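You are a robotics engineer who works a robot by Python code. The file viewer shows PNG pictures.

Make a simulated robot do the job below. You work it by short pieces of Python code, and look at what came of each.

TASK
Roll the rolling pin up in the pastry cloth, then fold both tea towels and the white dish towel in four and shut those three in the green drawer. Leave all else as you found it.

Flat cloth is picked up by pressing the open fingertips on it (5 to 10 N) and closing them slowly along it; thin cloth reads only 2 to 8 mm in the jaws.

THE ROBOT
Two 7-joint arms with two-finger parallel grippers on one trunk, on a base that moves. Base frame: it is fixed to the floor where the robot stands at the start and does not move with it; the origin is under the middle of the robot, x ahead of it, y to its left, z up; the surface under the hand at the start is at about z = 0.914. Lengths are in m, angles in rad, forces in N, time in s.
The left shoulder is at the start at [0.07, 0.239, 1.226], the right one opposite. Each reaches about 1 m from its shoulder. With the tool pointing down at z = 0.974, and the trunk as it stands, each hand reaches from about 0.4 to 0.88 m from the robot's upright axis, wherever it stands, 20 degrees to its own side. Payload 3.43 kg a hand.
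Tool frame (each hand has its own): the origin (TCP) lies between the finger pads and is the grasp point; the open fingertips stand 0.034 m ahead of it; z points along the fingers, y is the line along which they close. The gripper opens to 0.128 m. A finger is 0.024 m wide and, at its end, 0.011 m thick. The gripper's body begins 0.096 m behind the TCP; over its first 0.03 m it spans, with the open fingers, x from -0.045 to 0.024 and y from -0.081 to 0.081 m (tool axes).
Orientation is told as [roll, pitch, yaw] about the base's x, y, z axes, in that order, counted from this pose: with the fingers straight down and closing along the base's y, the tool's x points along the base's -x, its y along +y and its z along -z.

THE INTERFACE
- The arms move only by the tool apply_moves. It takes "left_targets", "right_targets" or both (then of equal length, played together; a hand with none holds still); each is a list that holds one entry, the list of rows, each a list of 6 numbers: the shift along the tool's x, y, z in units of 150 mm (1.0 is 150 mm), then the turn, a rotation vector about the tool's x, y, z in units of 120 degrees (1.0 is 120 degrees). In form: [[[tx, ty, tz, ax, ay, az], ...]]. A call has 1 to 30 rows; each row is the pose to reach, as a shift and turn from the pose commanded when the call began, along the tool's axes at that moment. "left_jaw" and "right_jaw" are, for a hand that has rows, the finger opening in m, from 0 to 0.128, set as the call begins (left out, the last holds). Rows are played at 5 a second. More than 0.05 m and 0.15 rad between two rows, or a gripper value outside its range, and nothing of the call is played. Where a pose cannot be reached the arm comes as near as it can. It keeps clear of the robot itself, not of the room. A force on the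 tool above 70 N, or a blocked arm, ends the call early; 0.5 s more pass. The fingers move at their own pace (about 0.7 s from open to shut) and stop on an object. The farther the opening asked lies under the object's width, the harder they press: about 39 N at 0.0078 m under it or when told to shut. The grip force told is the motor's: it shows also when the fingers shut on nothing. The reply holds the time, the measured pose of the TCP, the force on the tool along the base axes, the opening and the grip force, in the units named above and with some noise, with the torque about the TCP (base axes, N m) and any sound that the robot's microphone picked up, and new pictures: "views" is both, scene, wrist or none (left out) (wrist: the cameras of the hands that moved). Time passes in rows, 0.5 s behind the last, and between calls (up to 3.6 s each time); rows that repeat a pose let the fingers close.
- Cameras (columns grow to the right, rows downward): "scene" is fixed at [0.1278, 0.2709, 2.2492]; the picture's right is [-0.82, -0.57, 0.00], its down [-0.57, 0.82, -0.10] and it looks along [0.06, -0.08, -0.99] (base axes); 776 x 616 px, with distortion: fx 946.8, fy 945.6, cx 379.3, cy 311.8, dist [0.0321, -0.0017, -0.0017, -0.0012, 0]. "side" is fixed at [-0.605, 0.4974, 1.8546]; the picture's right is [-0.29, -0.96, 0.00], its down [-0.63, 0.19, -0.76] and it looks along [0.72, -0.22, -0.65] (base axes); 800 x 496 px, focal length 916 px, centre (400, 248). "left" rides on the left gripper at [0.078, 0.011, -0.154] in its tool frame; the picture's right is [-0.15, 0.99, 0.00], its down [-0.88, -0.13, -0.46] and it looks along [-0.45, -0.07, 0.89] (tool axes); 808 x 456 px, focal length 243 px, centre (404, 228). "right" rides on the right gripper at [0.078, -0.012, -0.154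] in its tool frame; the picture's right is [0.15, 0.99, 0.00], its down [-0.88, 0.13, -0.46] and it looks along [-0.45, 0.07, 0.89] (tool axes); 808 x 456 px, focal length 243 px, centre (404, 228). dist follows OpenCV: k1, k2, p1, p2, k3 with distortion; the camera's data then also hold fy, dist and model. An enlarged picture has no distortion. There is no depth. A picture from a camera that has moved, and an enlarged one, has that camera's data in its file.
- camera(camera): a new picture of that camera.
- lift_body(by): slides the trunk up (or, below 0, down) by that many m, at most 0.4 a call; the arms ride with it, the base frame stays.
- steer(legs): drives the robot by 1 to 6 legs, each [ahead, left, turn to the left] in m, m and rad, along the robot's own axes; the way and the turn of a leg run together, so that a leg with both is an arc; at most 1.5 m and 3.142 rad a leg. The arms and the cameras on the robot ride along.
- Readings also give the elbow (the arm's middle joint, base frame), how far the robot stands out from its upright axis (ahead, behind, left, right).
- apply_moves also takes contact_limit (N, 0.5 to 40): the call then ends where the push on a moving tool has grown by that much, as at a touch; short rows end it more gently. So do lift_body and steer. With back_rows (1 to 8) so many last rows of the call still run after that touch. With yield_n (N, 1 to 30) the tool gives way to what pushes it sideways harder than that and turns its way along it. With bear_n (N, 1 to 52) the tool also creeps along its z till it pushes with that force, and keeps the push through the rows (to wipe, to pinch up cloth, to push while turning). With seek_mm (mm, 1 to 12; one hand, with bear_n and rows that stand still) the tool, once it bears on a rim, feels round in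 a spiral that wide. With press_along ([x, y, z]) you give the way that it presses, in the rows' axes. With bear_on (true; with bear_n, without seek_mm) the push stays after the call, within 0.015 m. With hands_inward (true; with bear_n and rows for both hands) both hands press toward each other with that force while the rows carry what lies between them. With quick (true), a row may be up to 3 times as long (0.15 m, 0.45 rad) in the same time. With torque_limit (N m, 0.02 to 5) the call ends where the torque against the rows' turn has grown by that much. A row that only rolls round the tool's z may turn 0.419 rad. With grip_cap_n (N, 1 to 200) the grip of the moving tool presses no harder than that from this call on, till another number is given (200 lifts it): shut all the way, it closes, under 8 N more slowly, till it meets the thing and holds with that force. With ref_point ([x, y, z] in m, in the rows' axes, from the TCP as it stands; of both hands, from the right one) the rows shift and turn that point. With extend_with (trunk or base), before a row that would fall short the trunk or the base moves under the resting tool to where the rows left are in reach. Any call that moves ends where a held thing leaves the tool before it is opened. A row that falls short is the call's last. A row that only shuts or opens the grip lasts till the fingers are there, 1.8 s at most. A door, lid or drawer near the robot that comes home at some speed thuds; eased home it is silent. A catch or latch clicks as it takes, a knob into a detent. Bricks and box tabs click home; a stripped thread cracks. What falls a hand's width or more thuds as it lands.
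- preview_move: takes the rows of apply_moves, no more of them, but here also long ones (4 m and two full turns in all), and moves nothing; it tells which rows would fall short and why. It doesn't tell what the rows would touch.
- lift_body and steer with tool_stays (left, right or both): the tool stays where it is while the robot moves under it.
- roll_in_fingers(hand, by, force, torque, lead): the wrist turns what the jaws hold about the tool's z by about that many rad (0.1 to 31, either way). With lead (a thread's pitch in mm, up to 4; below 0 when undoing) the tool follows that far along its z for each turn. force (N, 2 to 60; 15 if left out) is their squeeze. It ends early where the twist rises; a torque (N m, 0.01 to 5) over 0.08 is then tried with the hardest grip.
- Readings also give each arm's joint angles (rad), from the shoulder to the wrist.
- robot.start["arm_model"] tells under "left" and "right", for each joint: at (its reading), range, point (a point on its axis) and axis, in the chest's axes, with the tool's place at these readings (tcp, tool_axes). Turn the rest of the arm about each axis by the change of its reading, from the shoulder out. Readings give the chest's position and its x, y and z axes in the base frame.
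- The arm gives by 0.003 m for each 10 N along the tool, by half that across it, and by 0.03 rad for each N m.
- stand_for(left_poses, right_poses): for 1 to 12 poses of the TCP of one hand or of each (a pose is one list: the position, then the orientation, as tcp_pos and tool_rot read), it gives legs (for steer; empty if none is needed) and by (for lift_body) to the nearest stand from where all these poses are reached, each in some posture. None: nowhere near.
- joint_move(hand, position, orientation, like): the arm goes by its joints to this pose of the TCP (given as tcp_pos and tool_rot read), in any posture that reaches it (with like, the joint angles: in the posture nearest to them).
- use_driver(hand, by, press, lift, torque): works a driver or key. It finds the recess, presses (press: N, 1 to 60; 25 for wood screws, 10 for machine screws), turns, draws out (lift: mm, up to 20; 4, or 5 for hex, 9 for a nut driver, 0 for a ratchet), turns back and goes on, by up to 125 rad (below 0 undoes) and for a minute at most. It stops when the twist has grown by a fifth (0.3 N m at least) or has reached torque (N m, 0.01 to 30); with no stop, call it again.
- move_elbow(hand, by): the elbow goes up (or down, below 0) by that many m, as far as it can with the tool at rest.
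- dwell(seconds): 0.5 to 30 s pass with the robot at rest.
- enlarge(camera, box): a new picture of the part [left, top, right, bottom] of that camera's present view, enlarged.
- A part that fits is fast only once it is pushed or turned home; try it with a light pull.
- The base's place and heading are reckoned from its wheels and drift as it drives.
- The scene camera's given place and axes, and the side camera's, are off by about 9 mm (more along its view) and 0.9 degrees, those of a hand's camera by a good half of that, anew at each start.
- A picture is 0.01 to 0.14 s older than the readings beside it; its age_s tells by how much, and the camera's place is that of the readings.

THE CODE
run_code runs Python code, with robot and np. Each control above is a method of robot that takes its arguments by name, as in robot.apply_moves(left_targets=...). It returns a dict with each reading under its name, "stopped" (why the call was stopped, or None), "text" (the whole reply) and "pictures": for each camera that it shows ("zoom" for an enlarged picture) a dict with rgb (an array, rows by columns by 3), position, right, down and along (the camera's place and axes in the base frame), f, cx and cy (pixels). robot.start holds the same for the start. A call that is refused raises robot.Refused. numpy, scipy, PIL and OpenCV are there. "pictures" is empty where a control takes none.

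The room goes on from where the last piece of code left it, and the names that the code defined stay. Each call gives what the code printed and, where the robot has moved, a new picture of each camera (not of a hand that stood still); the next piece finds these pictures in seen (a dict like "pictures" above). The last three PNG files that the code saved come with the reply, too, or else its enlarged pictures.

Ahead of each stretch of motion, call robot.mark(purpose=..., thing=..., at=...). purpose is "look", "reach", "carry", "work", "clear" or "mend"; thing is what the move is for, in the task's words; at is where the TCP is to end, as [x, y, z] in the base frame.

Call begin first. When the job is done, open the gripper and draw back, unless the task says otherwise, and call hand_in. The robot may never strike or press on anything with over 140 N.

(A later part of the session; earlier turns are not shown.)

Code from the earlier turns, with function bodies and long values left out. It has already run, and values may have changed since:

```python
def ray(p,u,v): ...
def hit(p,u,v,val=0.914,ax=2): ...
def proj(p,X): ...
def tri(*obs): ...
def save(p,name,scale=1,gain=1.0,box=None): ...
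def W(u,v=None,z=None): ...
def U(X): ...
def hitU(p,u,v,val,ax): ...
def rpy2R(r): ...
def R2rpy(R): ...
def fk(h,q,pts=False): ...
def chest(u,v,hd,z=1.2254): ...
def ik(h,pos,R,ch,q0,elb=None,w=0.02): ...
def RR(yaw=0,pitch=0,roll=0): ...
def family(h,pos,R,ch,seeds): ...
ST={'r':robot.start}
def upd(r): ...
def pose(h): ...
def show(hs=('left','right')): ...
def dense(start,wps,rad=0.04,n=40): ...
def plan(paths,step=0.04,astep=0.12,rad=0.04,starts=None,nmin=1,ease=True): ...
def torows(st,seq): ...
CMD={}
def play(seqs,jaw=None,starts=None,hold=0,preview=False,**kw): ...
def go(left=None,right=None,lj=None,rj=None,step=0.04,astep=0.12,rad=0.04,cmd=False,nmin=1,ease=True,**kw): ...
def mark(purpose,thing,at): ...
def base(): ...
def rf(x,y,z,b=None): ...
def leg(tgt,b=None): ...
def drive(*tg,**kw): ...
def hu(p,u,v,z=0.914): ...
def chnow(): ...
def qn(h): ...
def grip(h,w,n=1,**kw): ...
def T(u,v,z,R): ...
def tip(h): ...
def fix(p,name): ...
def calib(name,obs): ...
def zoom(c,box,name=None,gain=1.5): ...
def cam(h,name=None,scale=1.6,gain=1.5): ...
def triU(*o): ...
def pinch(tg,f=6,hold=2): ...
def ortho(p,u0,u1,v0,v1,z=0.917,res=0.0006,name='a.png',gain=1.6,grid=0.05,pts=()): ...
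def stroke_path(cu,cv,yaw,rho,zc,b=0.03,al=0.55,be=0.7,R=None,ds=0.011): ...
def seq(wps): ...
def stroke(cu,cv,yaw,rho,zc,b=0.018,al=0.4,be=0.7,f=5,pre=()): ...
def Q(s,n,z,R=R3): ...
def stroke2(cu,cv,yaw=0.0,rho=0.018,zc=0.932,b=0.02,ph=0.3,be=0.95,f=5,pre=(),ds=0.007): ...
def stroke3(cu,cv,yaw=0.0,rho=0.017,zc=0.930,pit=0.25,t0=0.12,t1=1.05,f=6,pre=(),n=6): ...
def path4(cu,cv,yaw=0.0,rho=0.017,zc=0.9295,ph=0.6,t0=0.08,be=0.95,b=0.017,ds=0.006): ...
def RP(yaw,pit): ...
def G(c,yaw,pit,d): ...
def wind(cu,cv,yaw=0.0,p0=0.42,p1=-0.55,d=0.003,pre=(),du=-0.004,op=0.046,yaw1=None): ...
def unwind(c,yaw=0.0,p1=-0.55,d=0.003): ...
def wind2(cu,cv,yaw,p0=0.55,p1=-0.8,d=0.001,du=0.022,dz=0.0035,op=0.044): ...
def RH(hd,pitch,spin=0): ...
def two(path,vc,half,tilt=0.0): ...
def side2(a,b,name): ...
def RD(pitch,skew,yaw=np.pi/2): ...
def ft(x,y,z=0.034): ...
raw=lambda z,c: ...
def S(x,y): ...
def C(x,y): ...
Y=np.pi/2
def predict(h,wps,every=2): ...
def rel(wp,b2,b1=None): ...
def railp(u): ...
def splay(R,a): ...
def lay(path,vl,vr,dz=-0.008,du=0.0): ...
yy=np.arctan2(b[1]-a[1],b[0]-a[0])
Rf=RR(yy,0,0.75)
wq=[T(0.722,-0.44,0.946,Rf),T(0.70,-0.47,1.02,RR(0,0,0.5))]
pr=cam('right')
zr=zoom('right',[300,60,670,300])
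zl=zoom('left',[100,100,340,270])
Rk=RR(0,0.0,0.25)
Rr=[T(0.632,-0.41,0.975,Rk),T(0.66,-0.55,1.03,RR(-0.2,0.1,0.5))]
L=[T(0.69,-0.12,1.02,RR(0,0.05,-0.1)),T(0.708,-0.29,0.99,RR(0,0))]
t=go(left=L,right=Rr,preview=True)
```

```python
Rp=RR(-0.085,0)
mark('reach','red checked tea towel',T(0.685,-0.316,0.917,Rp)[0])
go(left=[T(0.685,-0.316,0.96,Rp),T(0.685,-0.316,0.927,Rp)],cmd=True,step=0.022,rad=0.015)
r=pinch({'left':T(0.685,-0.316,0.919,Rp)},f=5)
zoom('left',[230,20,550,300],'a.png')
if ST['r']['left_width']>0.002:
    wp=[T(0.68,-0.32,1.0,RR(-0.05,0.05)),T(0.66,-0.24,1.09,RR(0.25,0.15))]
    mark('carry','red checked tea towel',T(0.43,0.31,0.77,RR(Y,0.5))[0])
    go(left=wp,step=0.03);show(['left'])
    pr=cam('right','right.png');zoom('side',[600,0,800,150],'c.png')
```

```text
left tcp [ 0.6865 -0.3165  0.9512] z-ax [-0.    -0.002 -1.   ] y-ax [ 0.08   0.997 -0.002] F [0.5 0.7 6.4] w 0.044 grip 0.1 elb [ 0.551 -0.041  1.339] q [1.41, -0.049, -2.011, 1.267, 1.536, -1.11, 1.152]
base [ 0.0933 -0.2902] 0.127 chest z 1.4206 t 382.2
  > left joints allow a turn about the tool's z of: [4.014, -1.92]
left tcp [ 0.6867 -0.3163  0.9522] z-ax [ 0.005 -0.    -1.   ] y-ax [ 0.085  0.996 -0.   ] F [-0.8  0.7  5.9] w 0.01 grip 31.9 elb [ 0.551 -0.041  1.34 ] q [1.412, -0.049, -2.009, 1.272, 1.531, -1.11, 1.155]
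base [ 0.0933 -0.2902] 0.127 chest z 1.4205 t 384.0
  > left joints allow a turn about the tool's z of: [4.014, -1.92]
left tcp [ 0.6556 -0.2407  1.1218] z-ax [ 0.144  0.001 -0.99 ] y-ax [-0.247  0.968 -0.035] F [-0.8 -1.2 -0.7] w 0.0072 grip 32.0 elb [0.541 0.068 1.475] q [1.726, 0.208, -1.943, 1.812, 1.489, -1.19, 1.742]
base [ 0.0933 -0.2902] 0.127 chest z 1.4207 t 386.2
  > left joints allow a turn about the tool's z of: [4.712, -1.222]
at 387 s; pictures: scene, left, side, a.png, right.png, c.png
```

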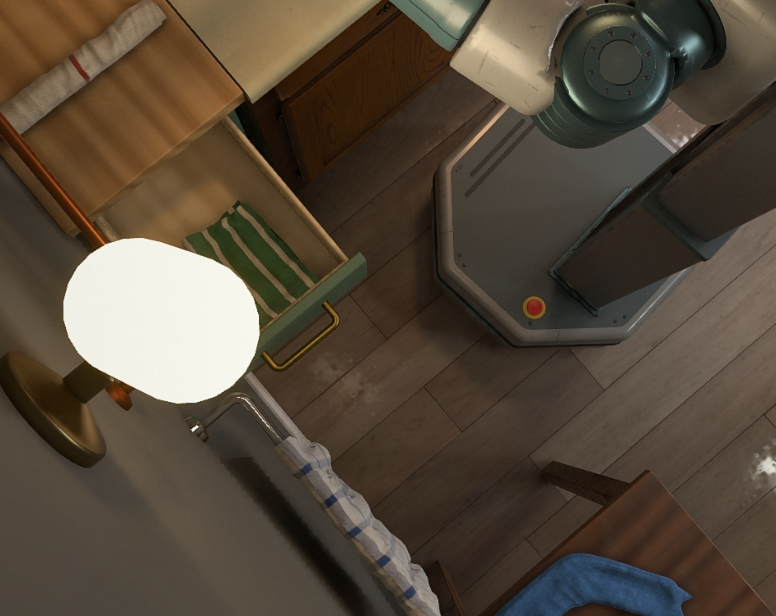

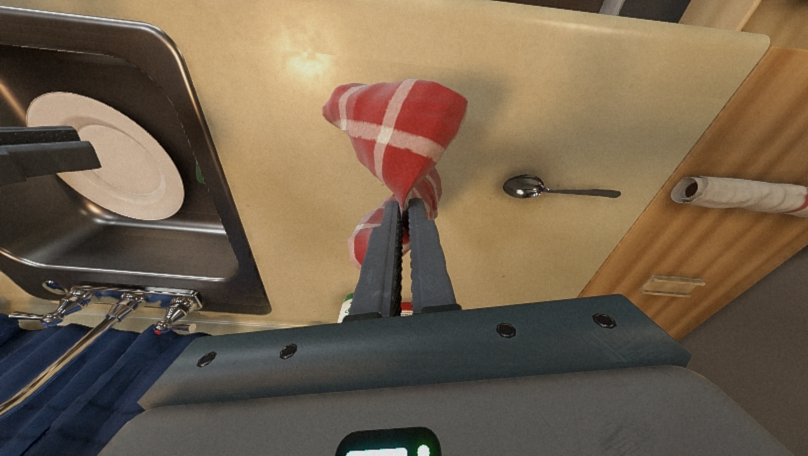

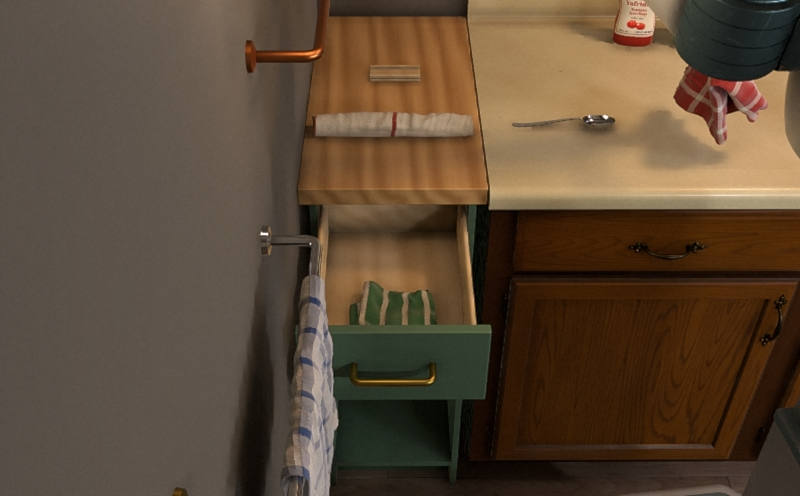

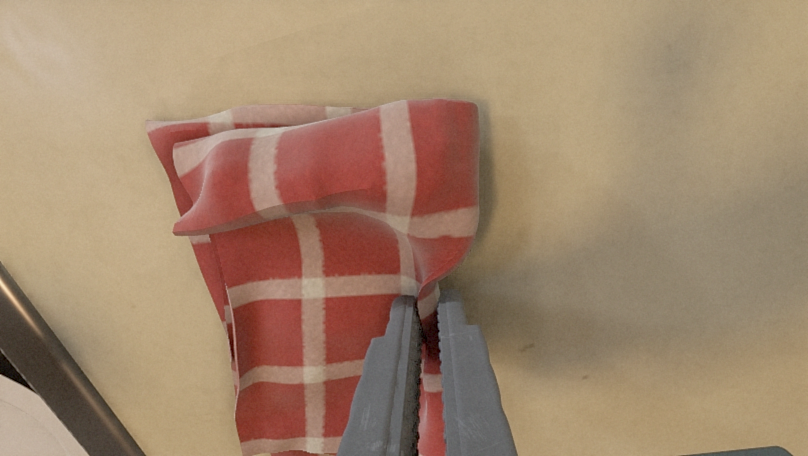

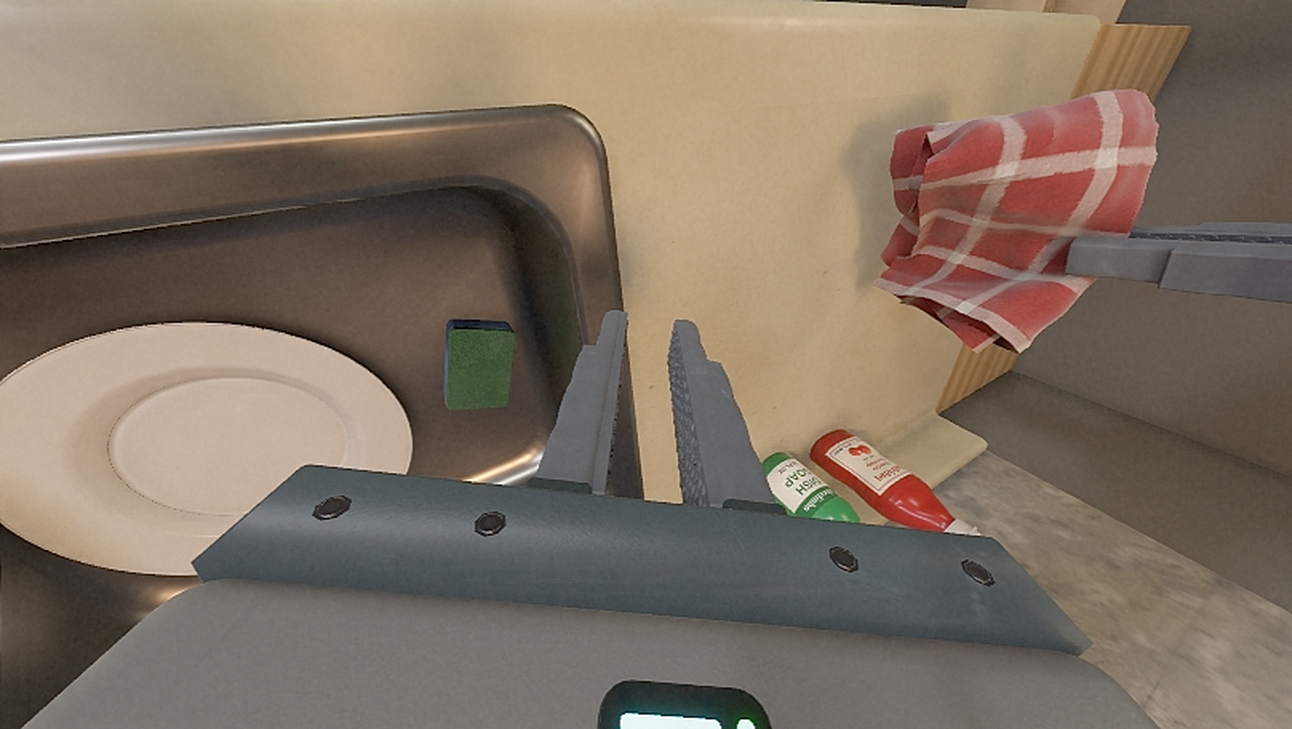

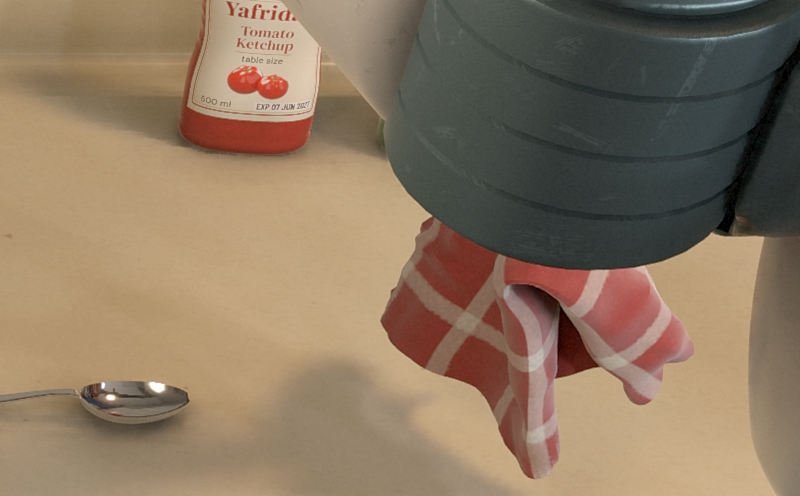

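```python
upd(robot.move_elbow(hand='left',by=-0.19));CMD.clear();show(['left'])
e=U(ST['r']['left_elbow']);b=base();print('elbow radius',np.hypot(e[0]-b[0],e[1]-b[1]))
if e[2]<1.36:
    drive((0.075,-0.335,0.95));show()
    pl=cam('left','left.png');pr=cam('right','right.png')
```

```text
left tcp [ 0.6553 -0.2409  1.1217] z-ax [ 0.142  0.001 -0.99 ] y-ax [-0.247  0.968 -0.035] F [-0.7 -1.2 -0.8] w 0.0072 grip 33.0 elb [0.519 0.077 1.286] q [1.225, 0.236, -1.311, 1.81, 1.131, -1.778, 1.587]
base [ 0.0933 -0.2902] 0.127 chest z 1.4217 t 389.0
elbow radius 0.5625092710347093
left tcp [0.4236 0.1093 1.1216] z-ax [ 0.095  0.104 -0.99 ] y-ax [-0.873  0.487 -0.033] F [ 0.  -1.  -0.8] w 0.0032 grip 38.8 elb [0.099 0.228 1.287] q [1.227, 0.237, -1.311, 1.81, 1.133, -1.778, 1.585]
right tcp [ 0.6601 -0.1158  1.0569] z-ax [-0.282  0.402 -0.871] y-ax [-0.476  0.729  0.491] F [ 0.6 -1.3  0.6] w 0.022 grip 0.0 elb [ 0.706 -0.544  1.331] q [0.902, 1.251, -1.19, 1.946, -1.536, 0.981, -2.229]
base [ 0.0705 -0.3387] 0.94 chest z 1.4217 t 392.4
at 393 s; pictures: scene, right, left, side, left.png, right.png
```

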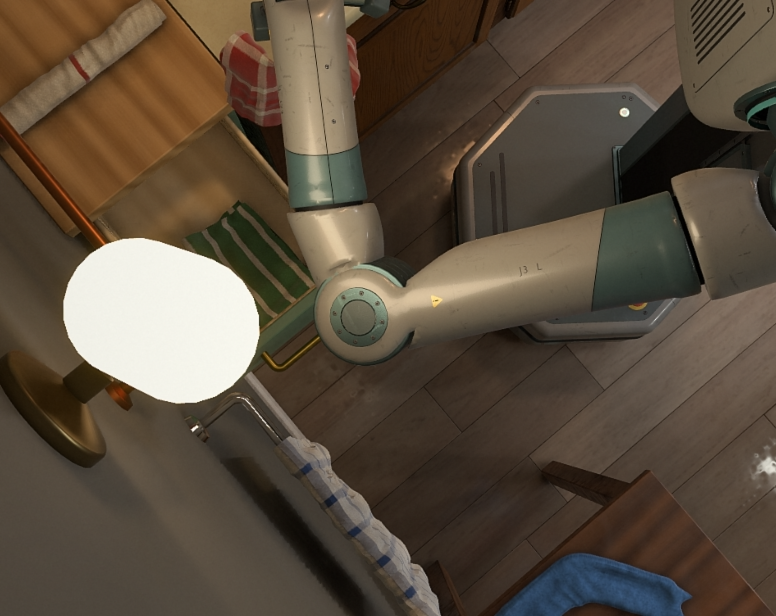

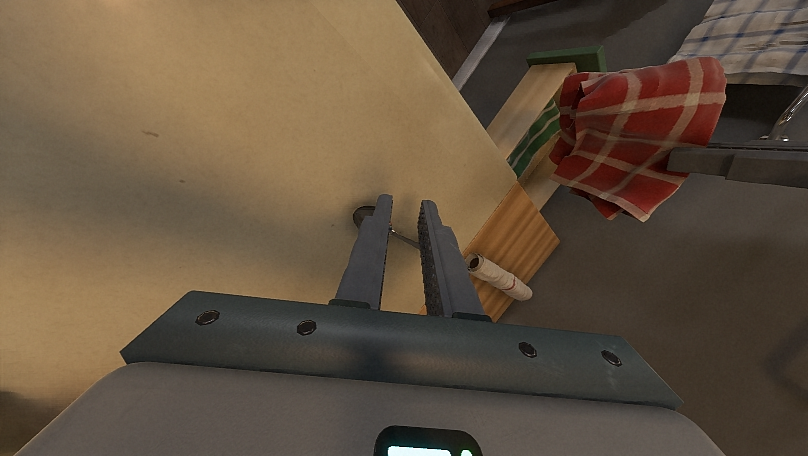

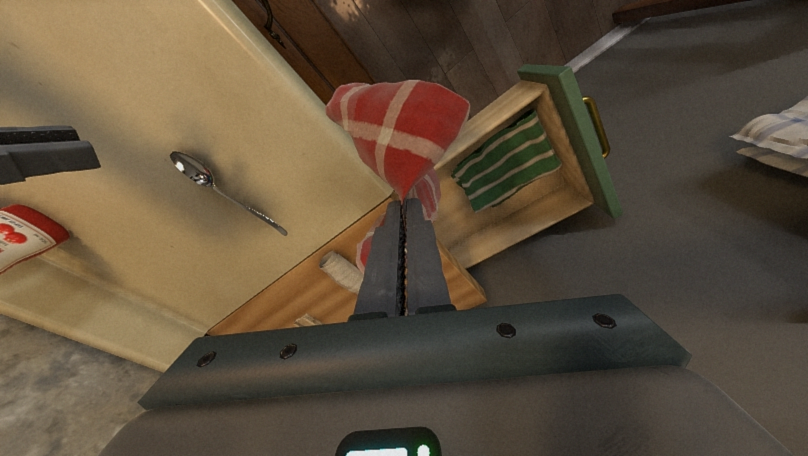

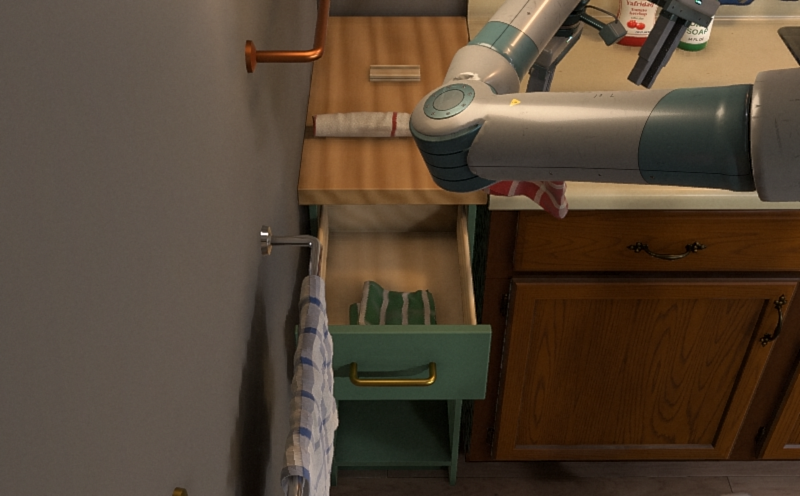

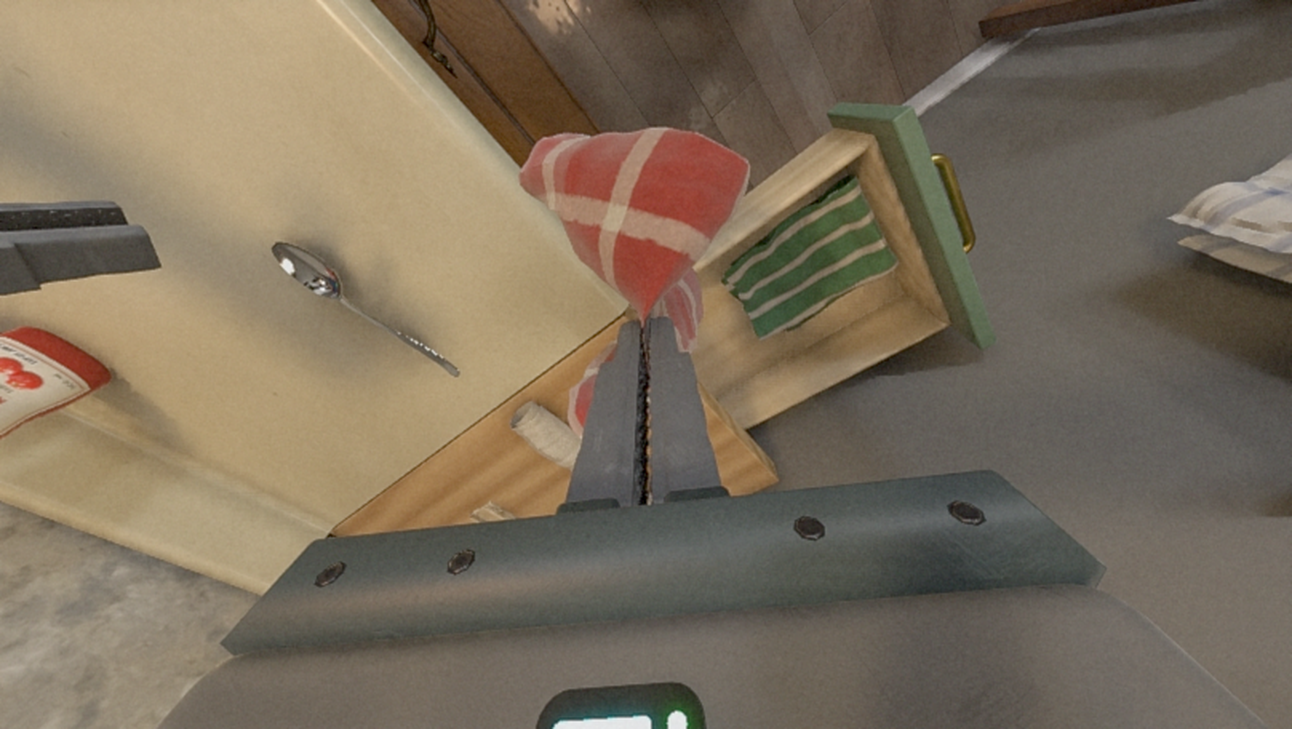

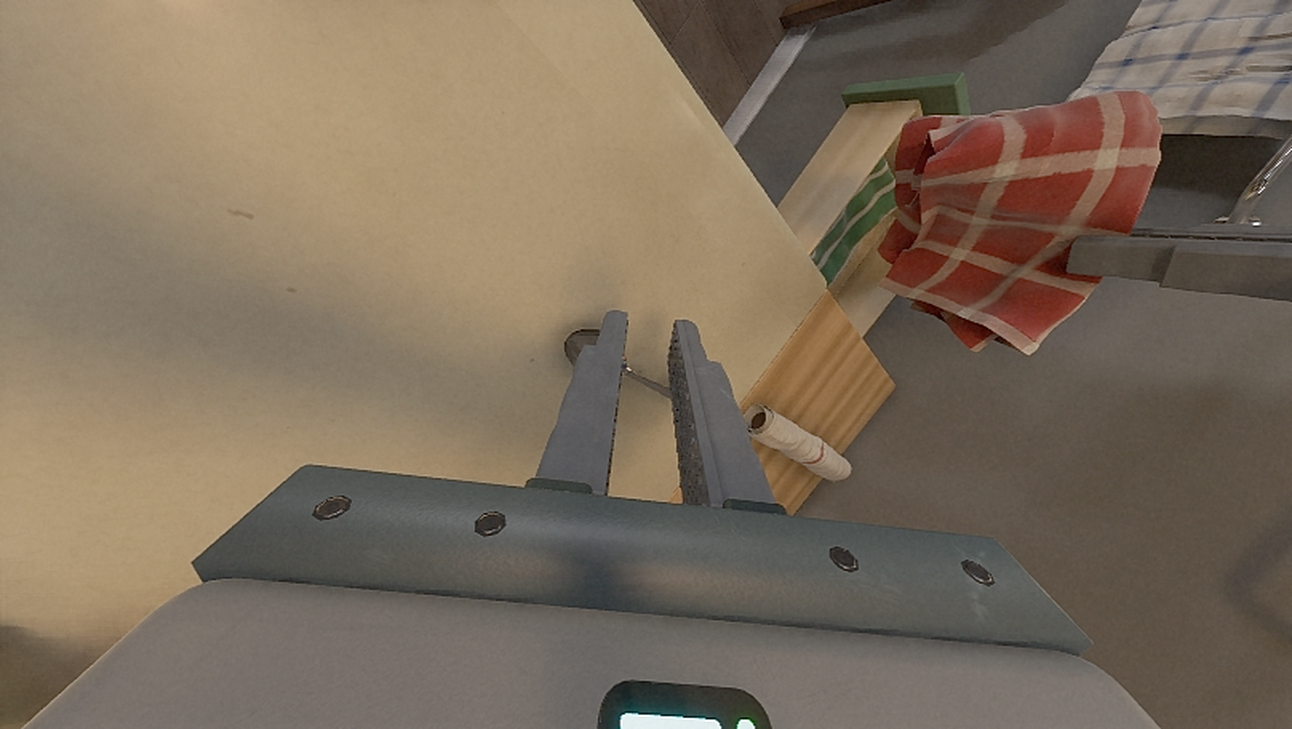

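```python
k=1.6
for n,(x,y_,z) in {'frontTopOuterR':(911,107,0.873),'frontTopOuterL':(996,342,0.873),'rimInL':(943,324,0.853),'spoontip':(275,245,0.92),'cabFrontL':(778,480,0.914),'green end L':(758,338,0.775),'green end R':(724,282,0.76)}.items():print(n,hu(pl,x/k,y_/k,z))
print('right: cab corners',hu(pr,827/k,291/k,0.914),hu(pr,895/k,383/k,0.914))
wp=[T(0.43,0.26,1.04,RR(1.5,0.2,0.05)),T(0.45,0.312,0.985,RR(Y,0.25,0.0)),T(0.455,0.315,0.905,RR(Y,0.3,0.0)),T(0.38,0.315,0.845,RR(Y,0.35,0.0)),T(0.33,0.315,0.80,RR(Y,0.3,0))]
predict('left',wp,3);print(go(left=wp,preview=True))
```

```text
frontTopOuterR [0.1989 0.1722 0.873 ]
frontTopOuterL [0.1891 0.4673 0.873 ]
rimInL [0.2249 0.4243 0.853 ]
spoontip [ 0.7003 -0.0835  0.92  ]
cabFrontL [0.4897 0.4898 0.914 ]
green end L [0.4181 0.3623 0.775 ]
green end R [0.4141 0.2641 0.76  ]
right: cab corners [0.4941 0.1646 0.914 ] [0.4808 0.4824 0.914 ]
0 tip [0.43 0.13 1.08] elb [0.09 0.23 1.28] wr [0.4  0.1  1.35] [ 1.22  0.26 -1.3   1.78  1.12 -1.75  1.57] 0.0 0.0
3 tip [0.43 0.21 1.06] elb [0.05 0.24 1.27] wr [0.39 0.19 1.32] [ 1.17  0.35 -1.24  1.62  1.1  -1.62  1.57] 0.0 0.0
6 tip [0.44 0.28 1.02] elb [0.04 0.24 1.25] wr [0.38 0.28 1.28] [ 1.12  0.36 -1.18  1.38  1.09 -1.46  1.5 ] 0.0 0.0
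9 tip [0.45 0.31 0.94] elb [0.05 0.22 1.22] wr [0.38 0.31 1.2 ] [ 1.04  0.31 -1.17  1.14  1.09 -1.27  1.36] 0.0 0.0
12 tip [0.41 0.32 0.87] elb [0.01 0.21 1.18] wr [0.32 0.31 1.12] [ 0.91  0.4  -1.17  1.18  1.06 -1.12  1.3 ] 0.0 0.0
15 tip [0.34 0.32 0.81] elb [-0.05  0.2   1.16] wr [0.26 0.31 1.07] [ 0.81  0.49 -1.18  1.21  1.05 -1.04  1.26] 0.0 0.0
16 tip [0.33 0.32 0.8 ] elb [-0.05  0.2   1.16] wr [0.25 0.31 1.06] [ 0.8   0.5  -1.18  1.21  1.05 -1.03  1.25] 0.0 0.0
every row is in reach
at 393 s; pictures: scene, side
```

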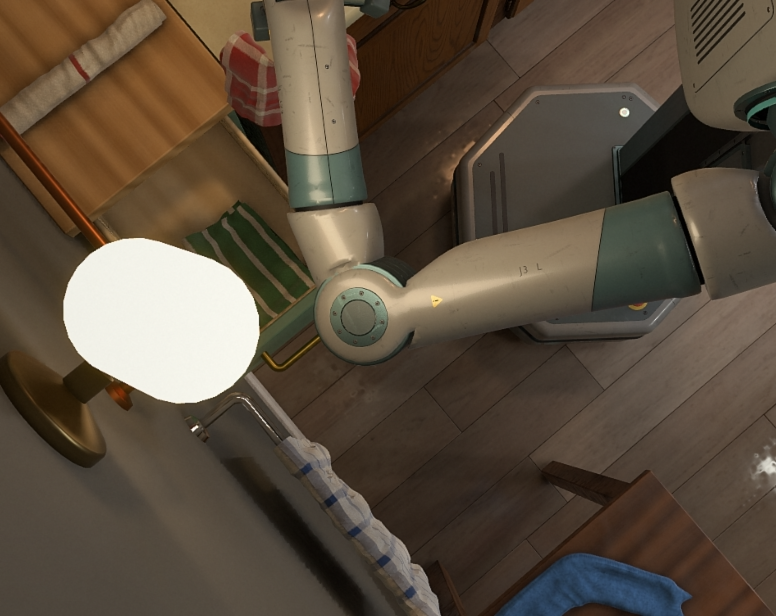

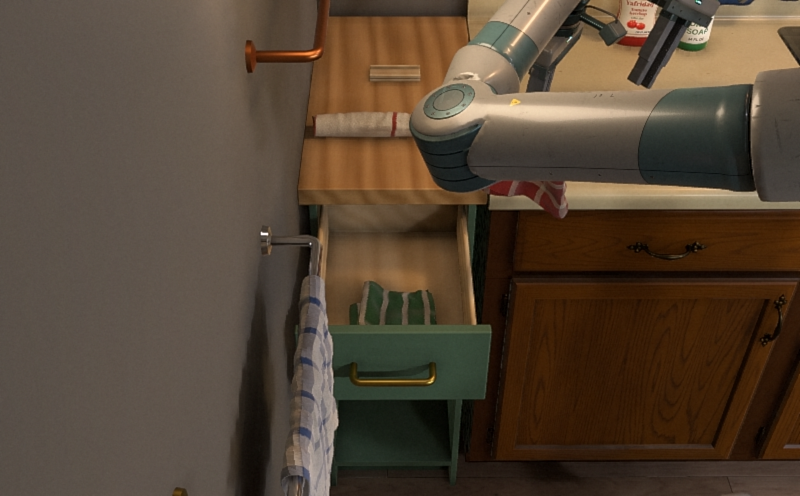

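```python
Y2=Y+0.035
wp=[T(0.42,0.25,1.05,RR(1.5,0.2,0.05)),T(0.418,0.318,0.995,RR(Y2,0.25,0.0)),T(0.42,0.319,0.935,RR(Y2,0.35,0.0)),T(0.462,0.321,0.897,RR(Y2,0.55,0.0)),T(0.405,0.319,0.842,RR(Y2,0.5,0.0)),T(0.352,0.317,0.80,RR(Y2,0.35,0))]
t=go(left=wp,preview=True);print(t)
if 'short' not in t:
    mark('carry','red checked tea towel',wp[-1][0])
    go(left=wp,step=0.026,rad=0.02);show(['left'])
    pl=cam('left');zoom('left',[220,40,520,320],'a.png',gain=1.8);ortho(pl,0.22,0.58,0.18,0.46,z=0.765,name='b.png',res=0.0005,grid=0.02,gain=1.9);zoom('side',[280,180,520,330],'c.png')
```

```text
every row is in reach
left tcp [0.3403 0.3173 0.8316] z-ax [ 0.344 -0.003 -0.939] y-ax [-0.938 -0.037 -0.344] F [ 0.9 -2.1  0. ] w 0.0032 grip 38.5 elb [-0.045  0.201  1.158] q [0.81, 0.478, -1.189, 1.187, 1.072, -0.977, 1.276]
base [ 0.0704 -0.3388] 0.94 chest z 1.4214 t 397.9
  > left joints allow a turn about the tool's z of: [4.363, -2.618]
at 398 s; pictures: scene, left, side, a.png, b.png, c.png
```

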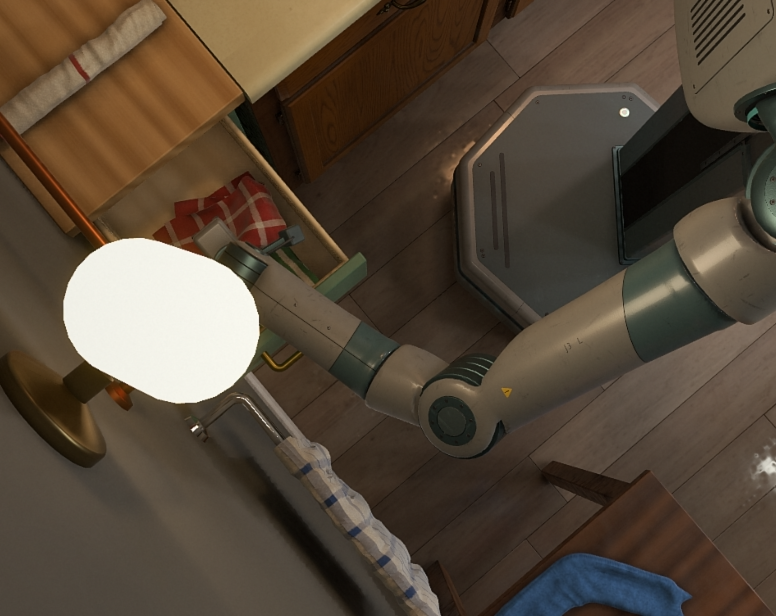

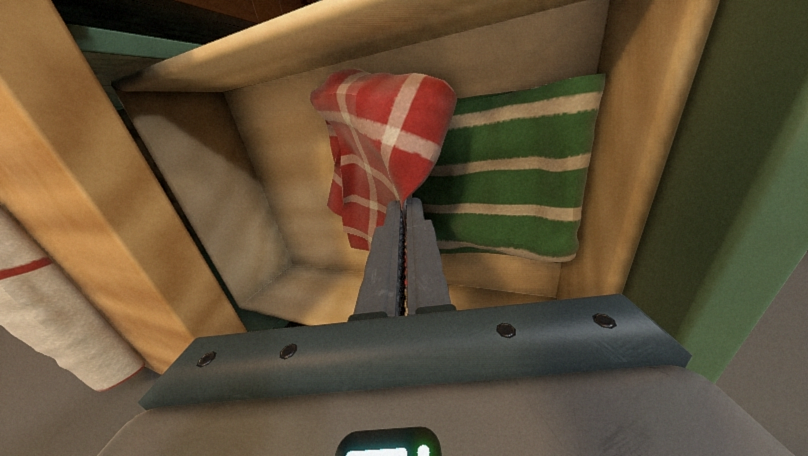

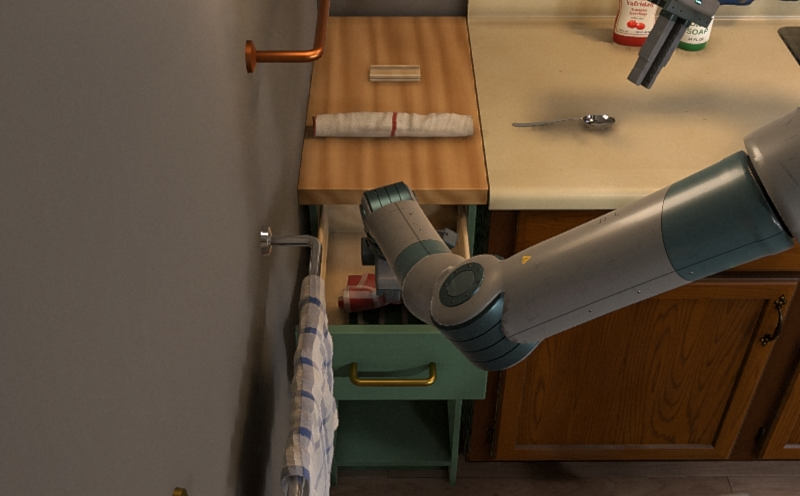

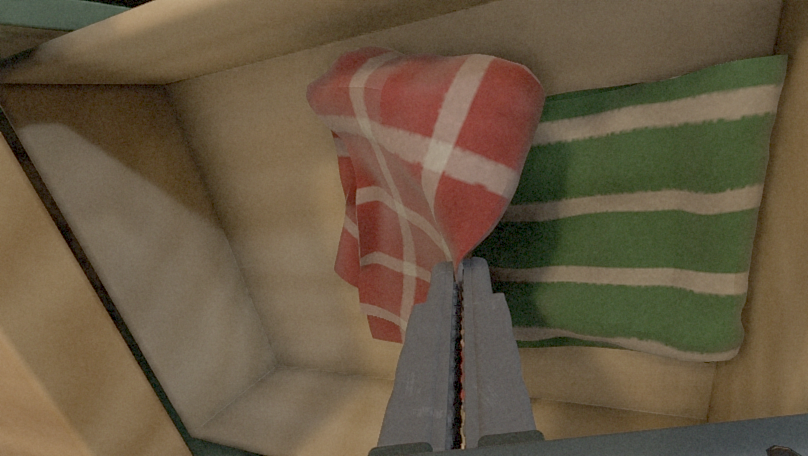

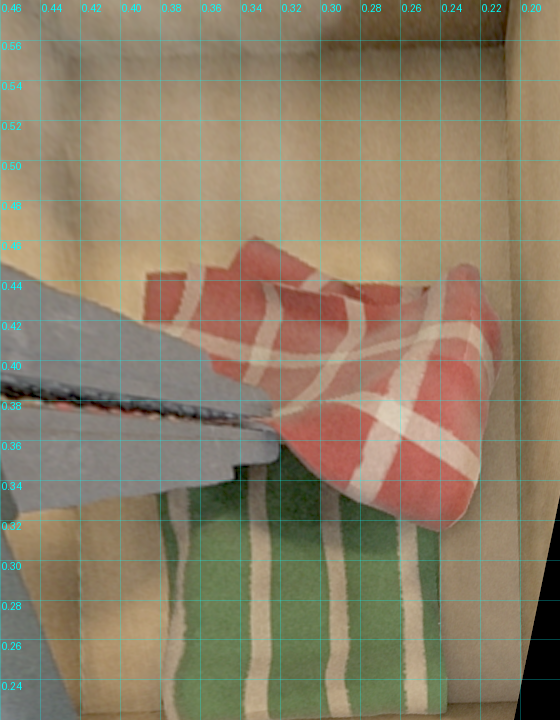

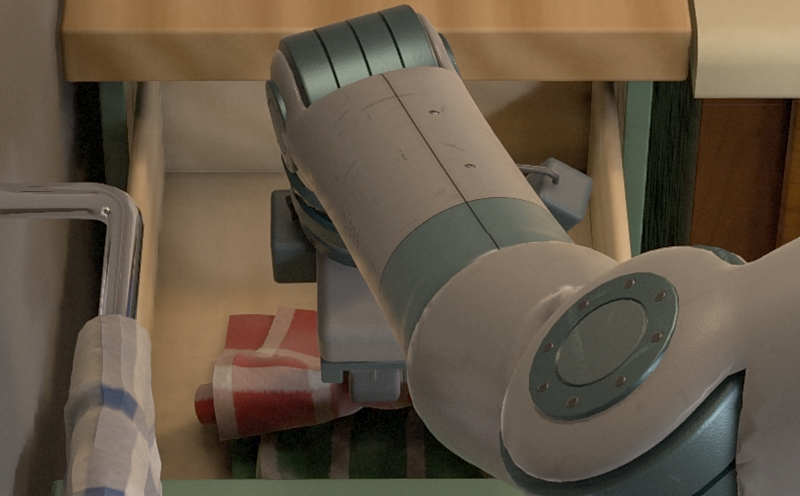

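```python
go(left=[T(0.335,0.316,0.787,RR(Y2,0.22))],cmd=True,step=0.015);show(['left'])
mark('clear','red checked tea towel',T(0.36,0.27,0.95,RR(Y2,0.2))[0])
grip('left',0.022,grip_cap_n=200)
go(left=[T(0.315,0.316,0.83,RR(Y2,0.22)),T(0.345,0.26,0.96,RR(Y2,0.1,0.1))],cmd=True,step=0.03,rad=0.02);show(['left'])
pl=cam('left');zoom('left',[250,70,530,290],'a.png',gain=1.8);ortho(pl,0.22,0.58,0.18,0.46,z=0.77,name='b.png',res=0.0005,grid=0.02,gain=1.9);zoom('side',[280,180,520,330],'c.png')
```

```text
left tcp [0.3276 0.316  0.8198] z-ax [ 0.22  -0.001 -0.975] y-ax [-0.975 -0.036 -0.22 ] F [ 0.4 -1.4 -0.1] w 0.0032 grip 38.8 elb [-0.026  0.201  1.162] q [0.838, 0.442, -1.229, 1.134, 1.044, -1.079, 1.302]
base [ 0.0705 -0.3387] 0.94 chest z 1.4214 t 398.9
  > left joints allow a turn about the tool's z of: [4.363, -2.443]
left tcp [0.3412 0.257  0.9937] z-ax [ 0.104  0.101 -0.989] y-ax [-0.994 -0.028 -0.107] F [-0.1 -1.3 -0.9] w 0.022 grip 0.1 elb [-0.025  0.238  1.222] q [1.007, 0.496, -1.241, 1.646, 0.97, -1.543, 1.71]
base [ 0.0704 -0.3388] 0.94 chest z 1.422 t 401.8
  > left joints allow a turn about the tool's z of: [4.887, -2.269]
at 402 s; pictures: scene, left, side, a.png, b.png, c.png
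```

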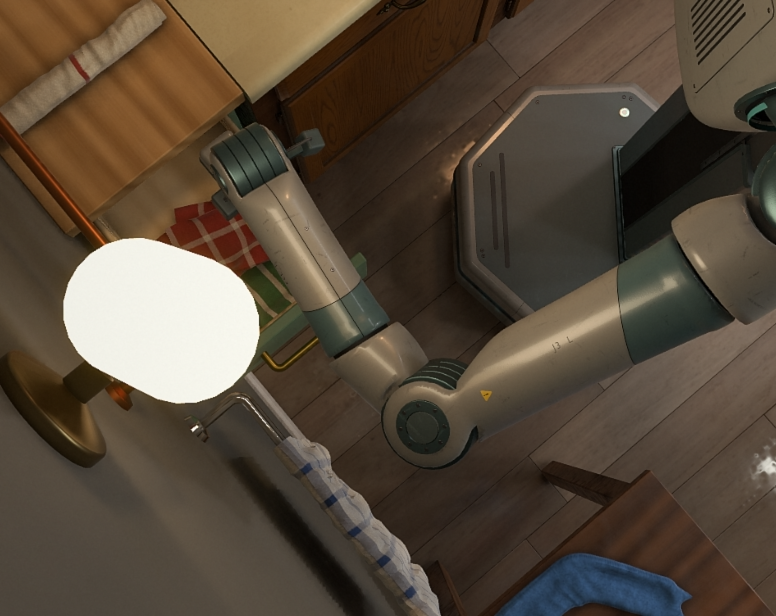

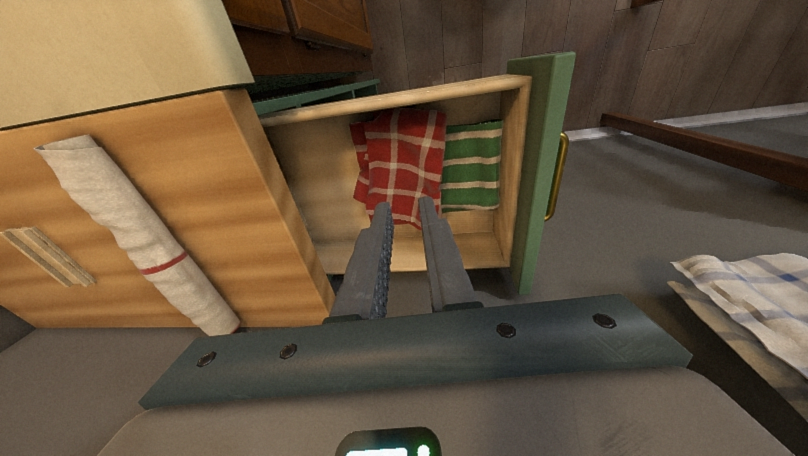

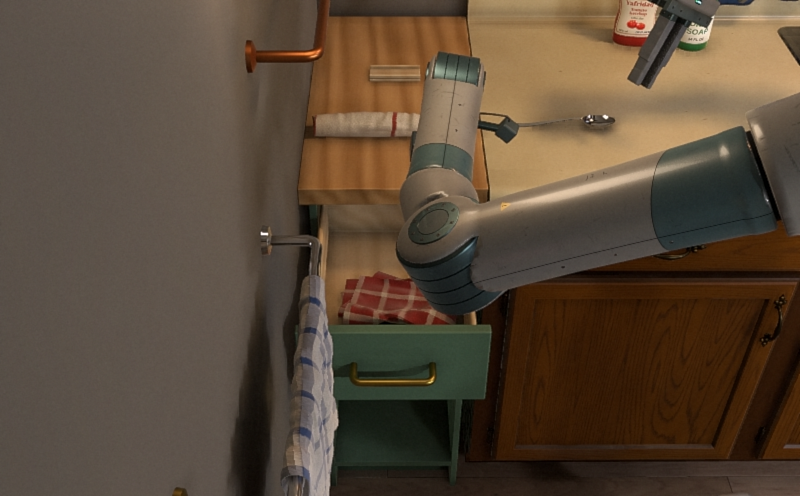

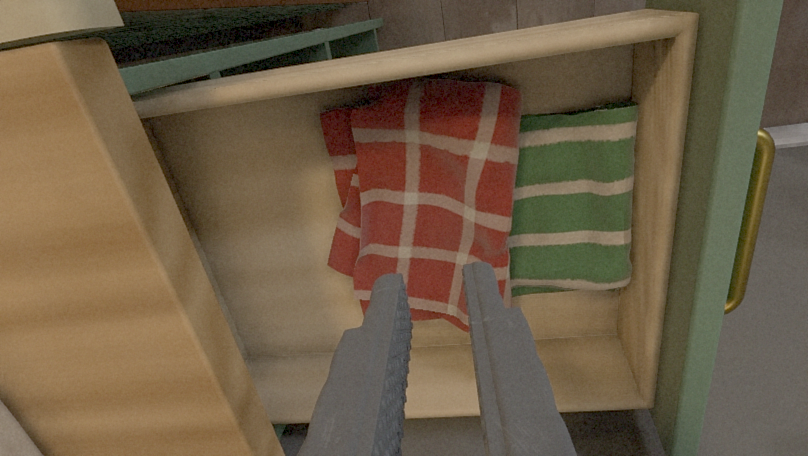

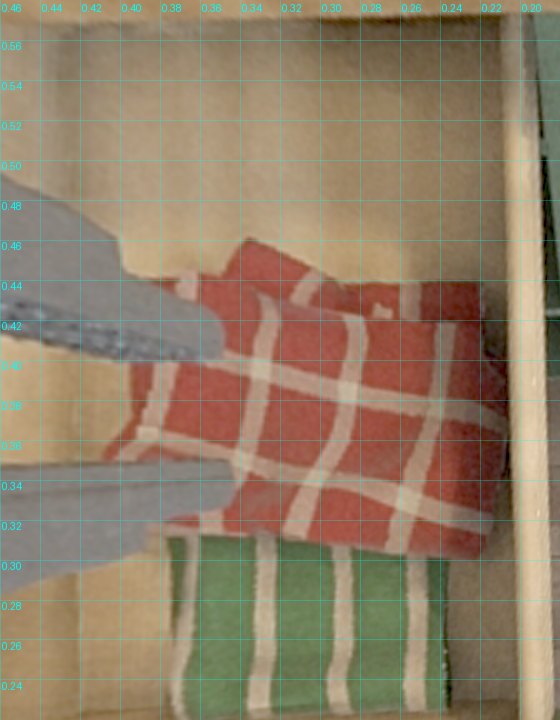

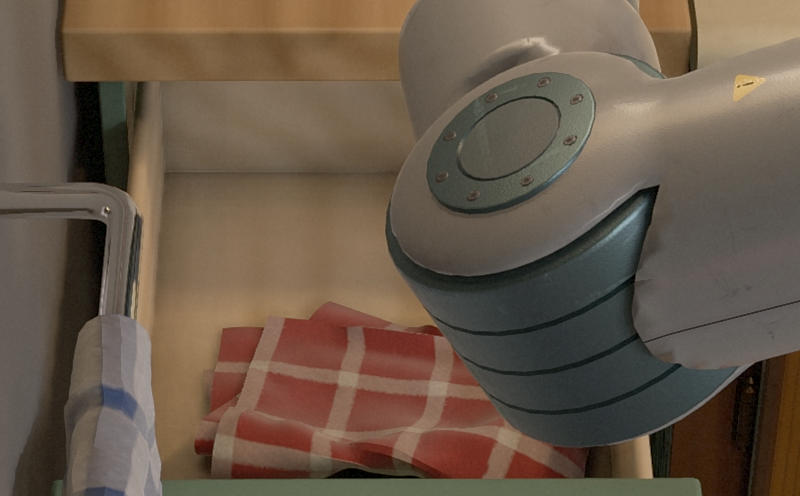

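```python
b3=(0.06,-0.335,1.72)
Rw=RH(Y+0.035,0.4,-Y)
A=rel(T(-0.215,0.225,1.17,Rw),b3);B=rel(T(0.04,0.235,1.17,Rw),b3)
L=[T(0.31,0.25,1.07,RR(0.5,0.15,0.2)),A];Rr=[T(0.56,-0.02,1.11,RR(0.0,0.1,0.4)),B]
predict('left',L,5);predict('right',Rr,5)
t=go(left=L,right=Rr,preview=True);print(t)
print(go(left=L+[rel(T(-0.222,0.39,1.09,Rw),b3),rel(T(-0.222,0.19,1.19,Rw),b3)],right=Rr+[rel(T(0.037,0.40,1.09,Rw),b3),rel(T(0.037,0.2,1.19,Rw),b3)],preview=True))
```

```text
0 tip [0.34 0.26 0.97] elb [-0.02  0.24  1.23] wr [0.31 0.23 1.23] [ 1.02  0.5  -1.25  1.65  0.98 -1.54  1.66] 0.0 0.0
5 tip [0.32 0.25 1.02] elb [-0.04  0.26  1.27] wr [0.29 0.21 1.29] [ 1.14  0.57 -1.33  1.82  1.03 -1.57  1.2 ] 0.0 0.0
10 tip [0.31 0.25 1.08] elb [-0.06  0.28  1.32] wr [0.26 0.19 1.34] [ 1.26  0.65 -1.39  1.97  1.09 -1.58  0.71] 0.0 0.0
15 tip [0.29 0.25 1.13] elb [-0.09  0.29  1.36] wr [0.23 0.18 1.38] [ 1.38  0.72 -1.44  2.09  1.12 -1.56  0.2 ] 0.0 0.0
20 tip [0.27 0.25 1.17] elb [-0.12  0.29  1.4 ] wr [0.2  0.18 1.42] [ 1.48  0.8  -1.47  2.18  1.16 -1.51 -0.31] 0.0 0.0
0 tip [ 0.64 -0.09  1.03] elb [ 0.71 -0.54  1.33] wr [ 0.71 -0.21  1.27] [ 0.92  1.24 -1.19  1.98 -1.61  0.99 -2.1 ] 0.0 0.0
5 tip [ 0.56 -0.02  1.11] elb [ 0.72 -0.41  1.3 ] wr [ 0.54 -0.13  1.35] [ 1.07  0.93 -1.17  2.31 -2.11  1.49 -0.93] 0.0 0.0
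10 tip [0.48 0.06 1.16] elb [ 0.67 -0.23  1.28] wr [ 0.42 -0.03  1.4 ] [ 1.18  0.49 -1.16  2.22 -2.16  1.94 -0.16] 0.0 0.0
12 tip [0.46 0.08 1.17] elb [ 0.64 -0.18  1.3 ] wr [0.39 0.   1.42] [ 1.23  0.38 -1.19  2.14 -2.14  2.01  0.05] 0.0 0.0
every row is in reach
every row is in reach
at 402 s; pictures: scene, side
```

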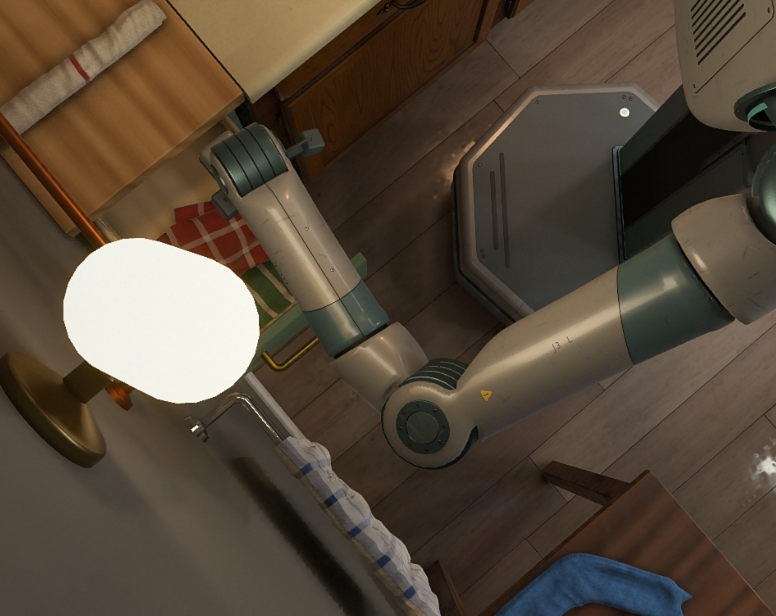

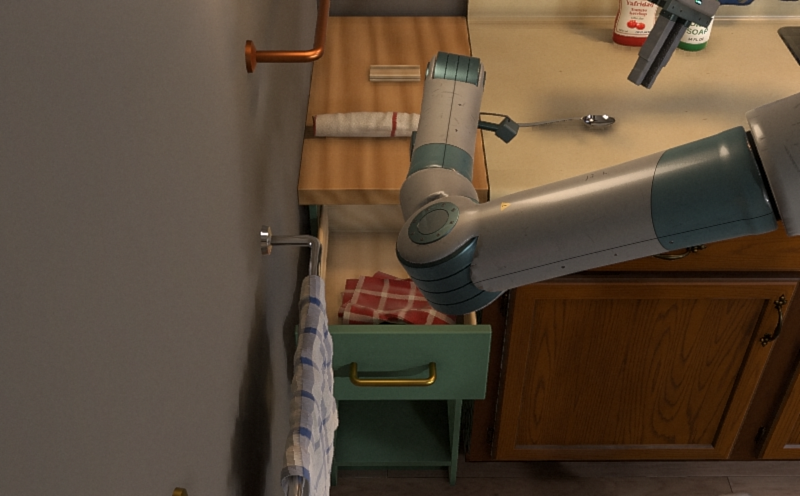

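```python
mark('reach','white dish towel',T(-0.215,0.225,1.17,Rw)[0])
go(left=L,right=Rr,lj=0.048,rj=0.048,cmd=True,step=0.045,astep=0.14)
drive(b3);show()
pl=cam('left','left.png');pr=cam('right','right.png',gain=1.9);zoom('scene',[140,150,340,310],'c.png',gain=1.9)
```

```text
left tcp [-0.2129  0.2128  1.2003] z-ax [-0.012  0.386 -0.923] y-ax [-0.039  0.922  0.386] F [ 1.5 -1.3 -0.3] w 0.048 grip 0.1 elb [-0.516 -0.023  1.399] q [1.491, 0.801, -1.471, 2.199, 1.168, -1.52, -0.288]
right tcp [0.0425 0.2235 1.2014] z-ax [-0.013  0.392 -0.92 ] y-ax [-0.031  0.919  0.392] F [1.2 0.1 0.2] w 0.048 grip 0.1 elb [0.376 0.193 1.383] q [1.464, 0.435, -1.449, 2.162, -2.009, 1.782, 0.199]
base [ 0.0622 -0.3317] 1.72 chest z 1.4207 t 409.9
at 410 s; pictures: scene, right, left, side, left.png, right.png, c.png
```

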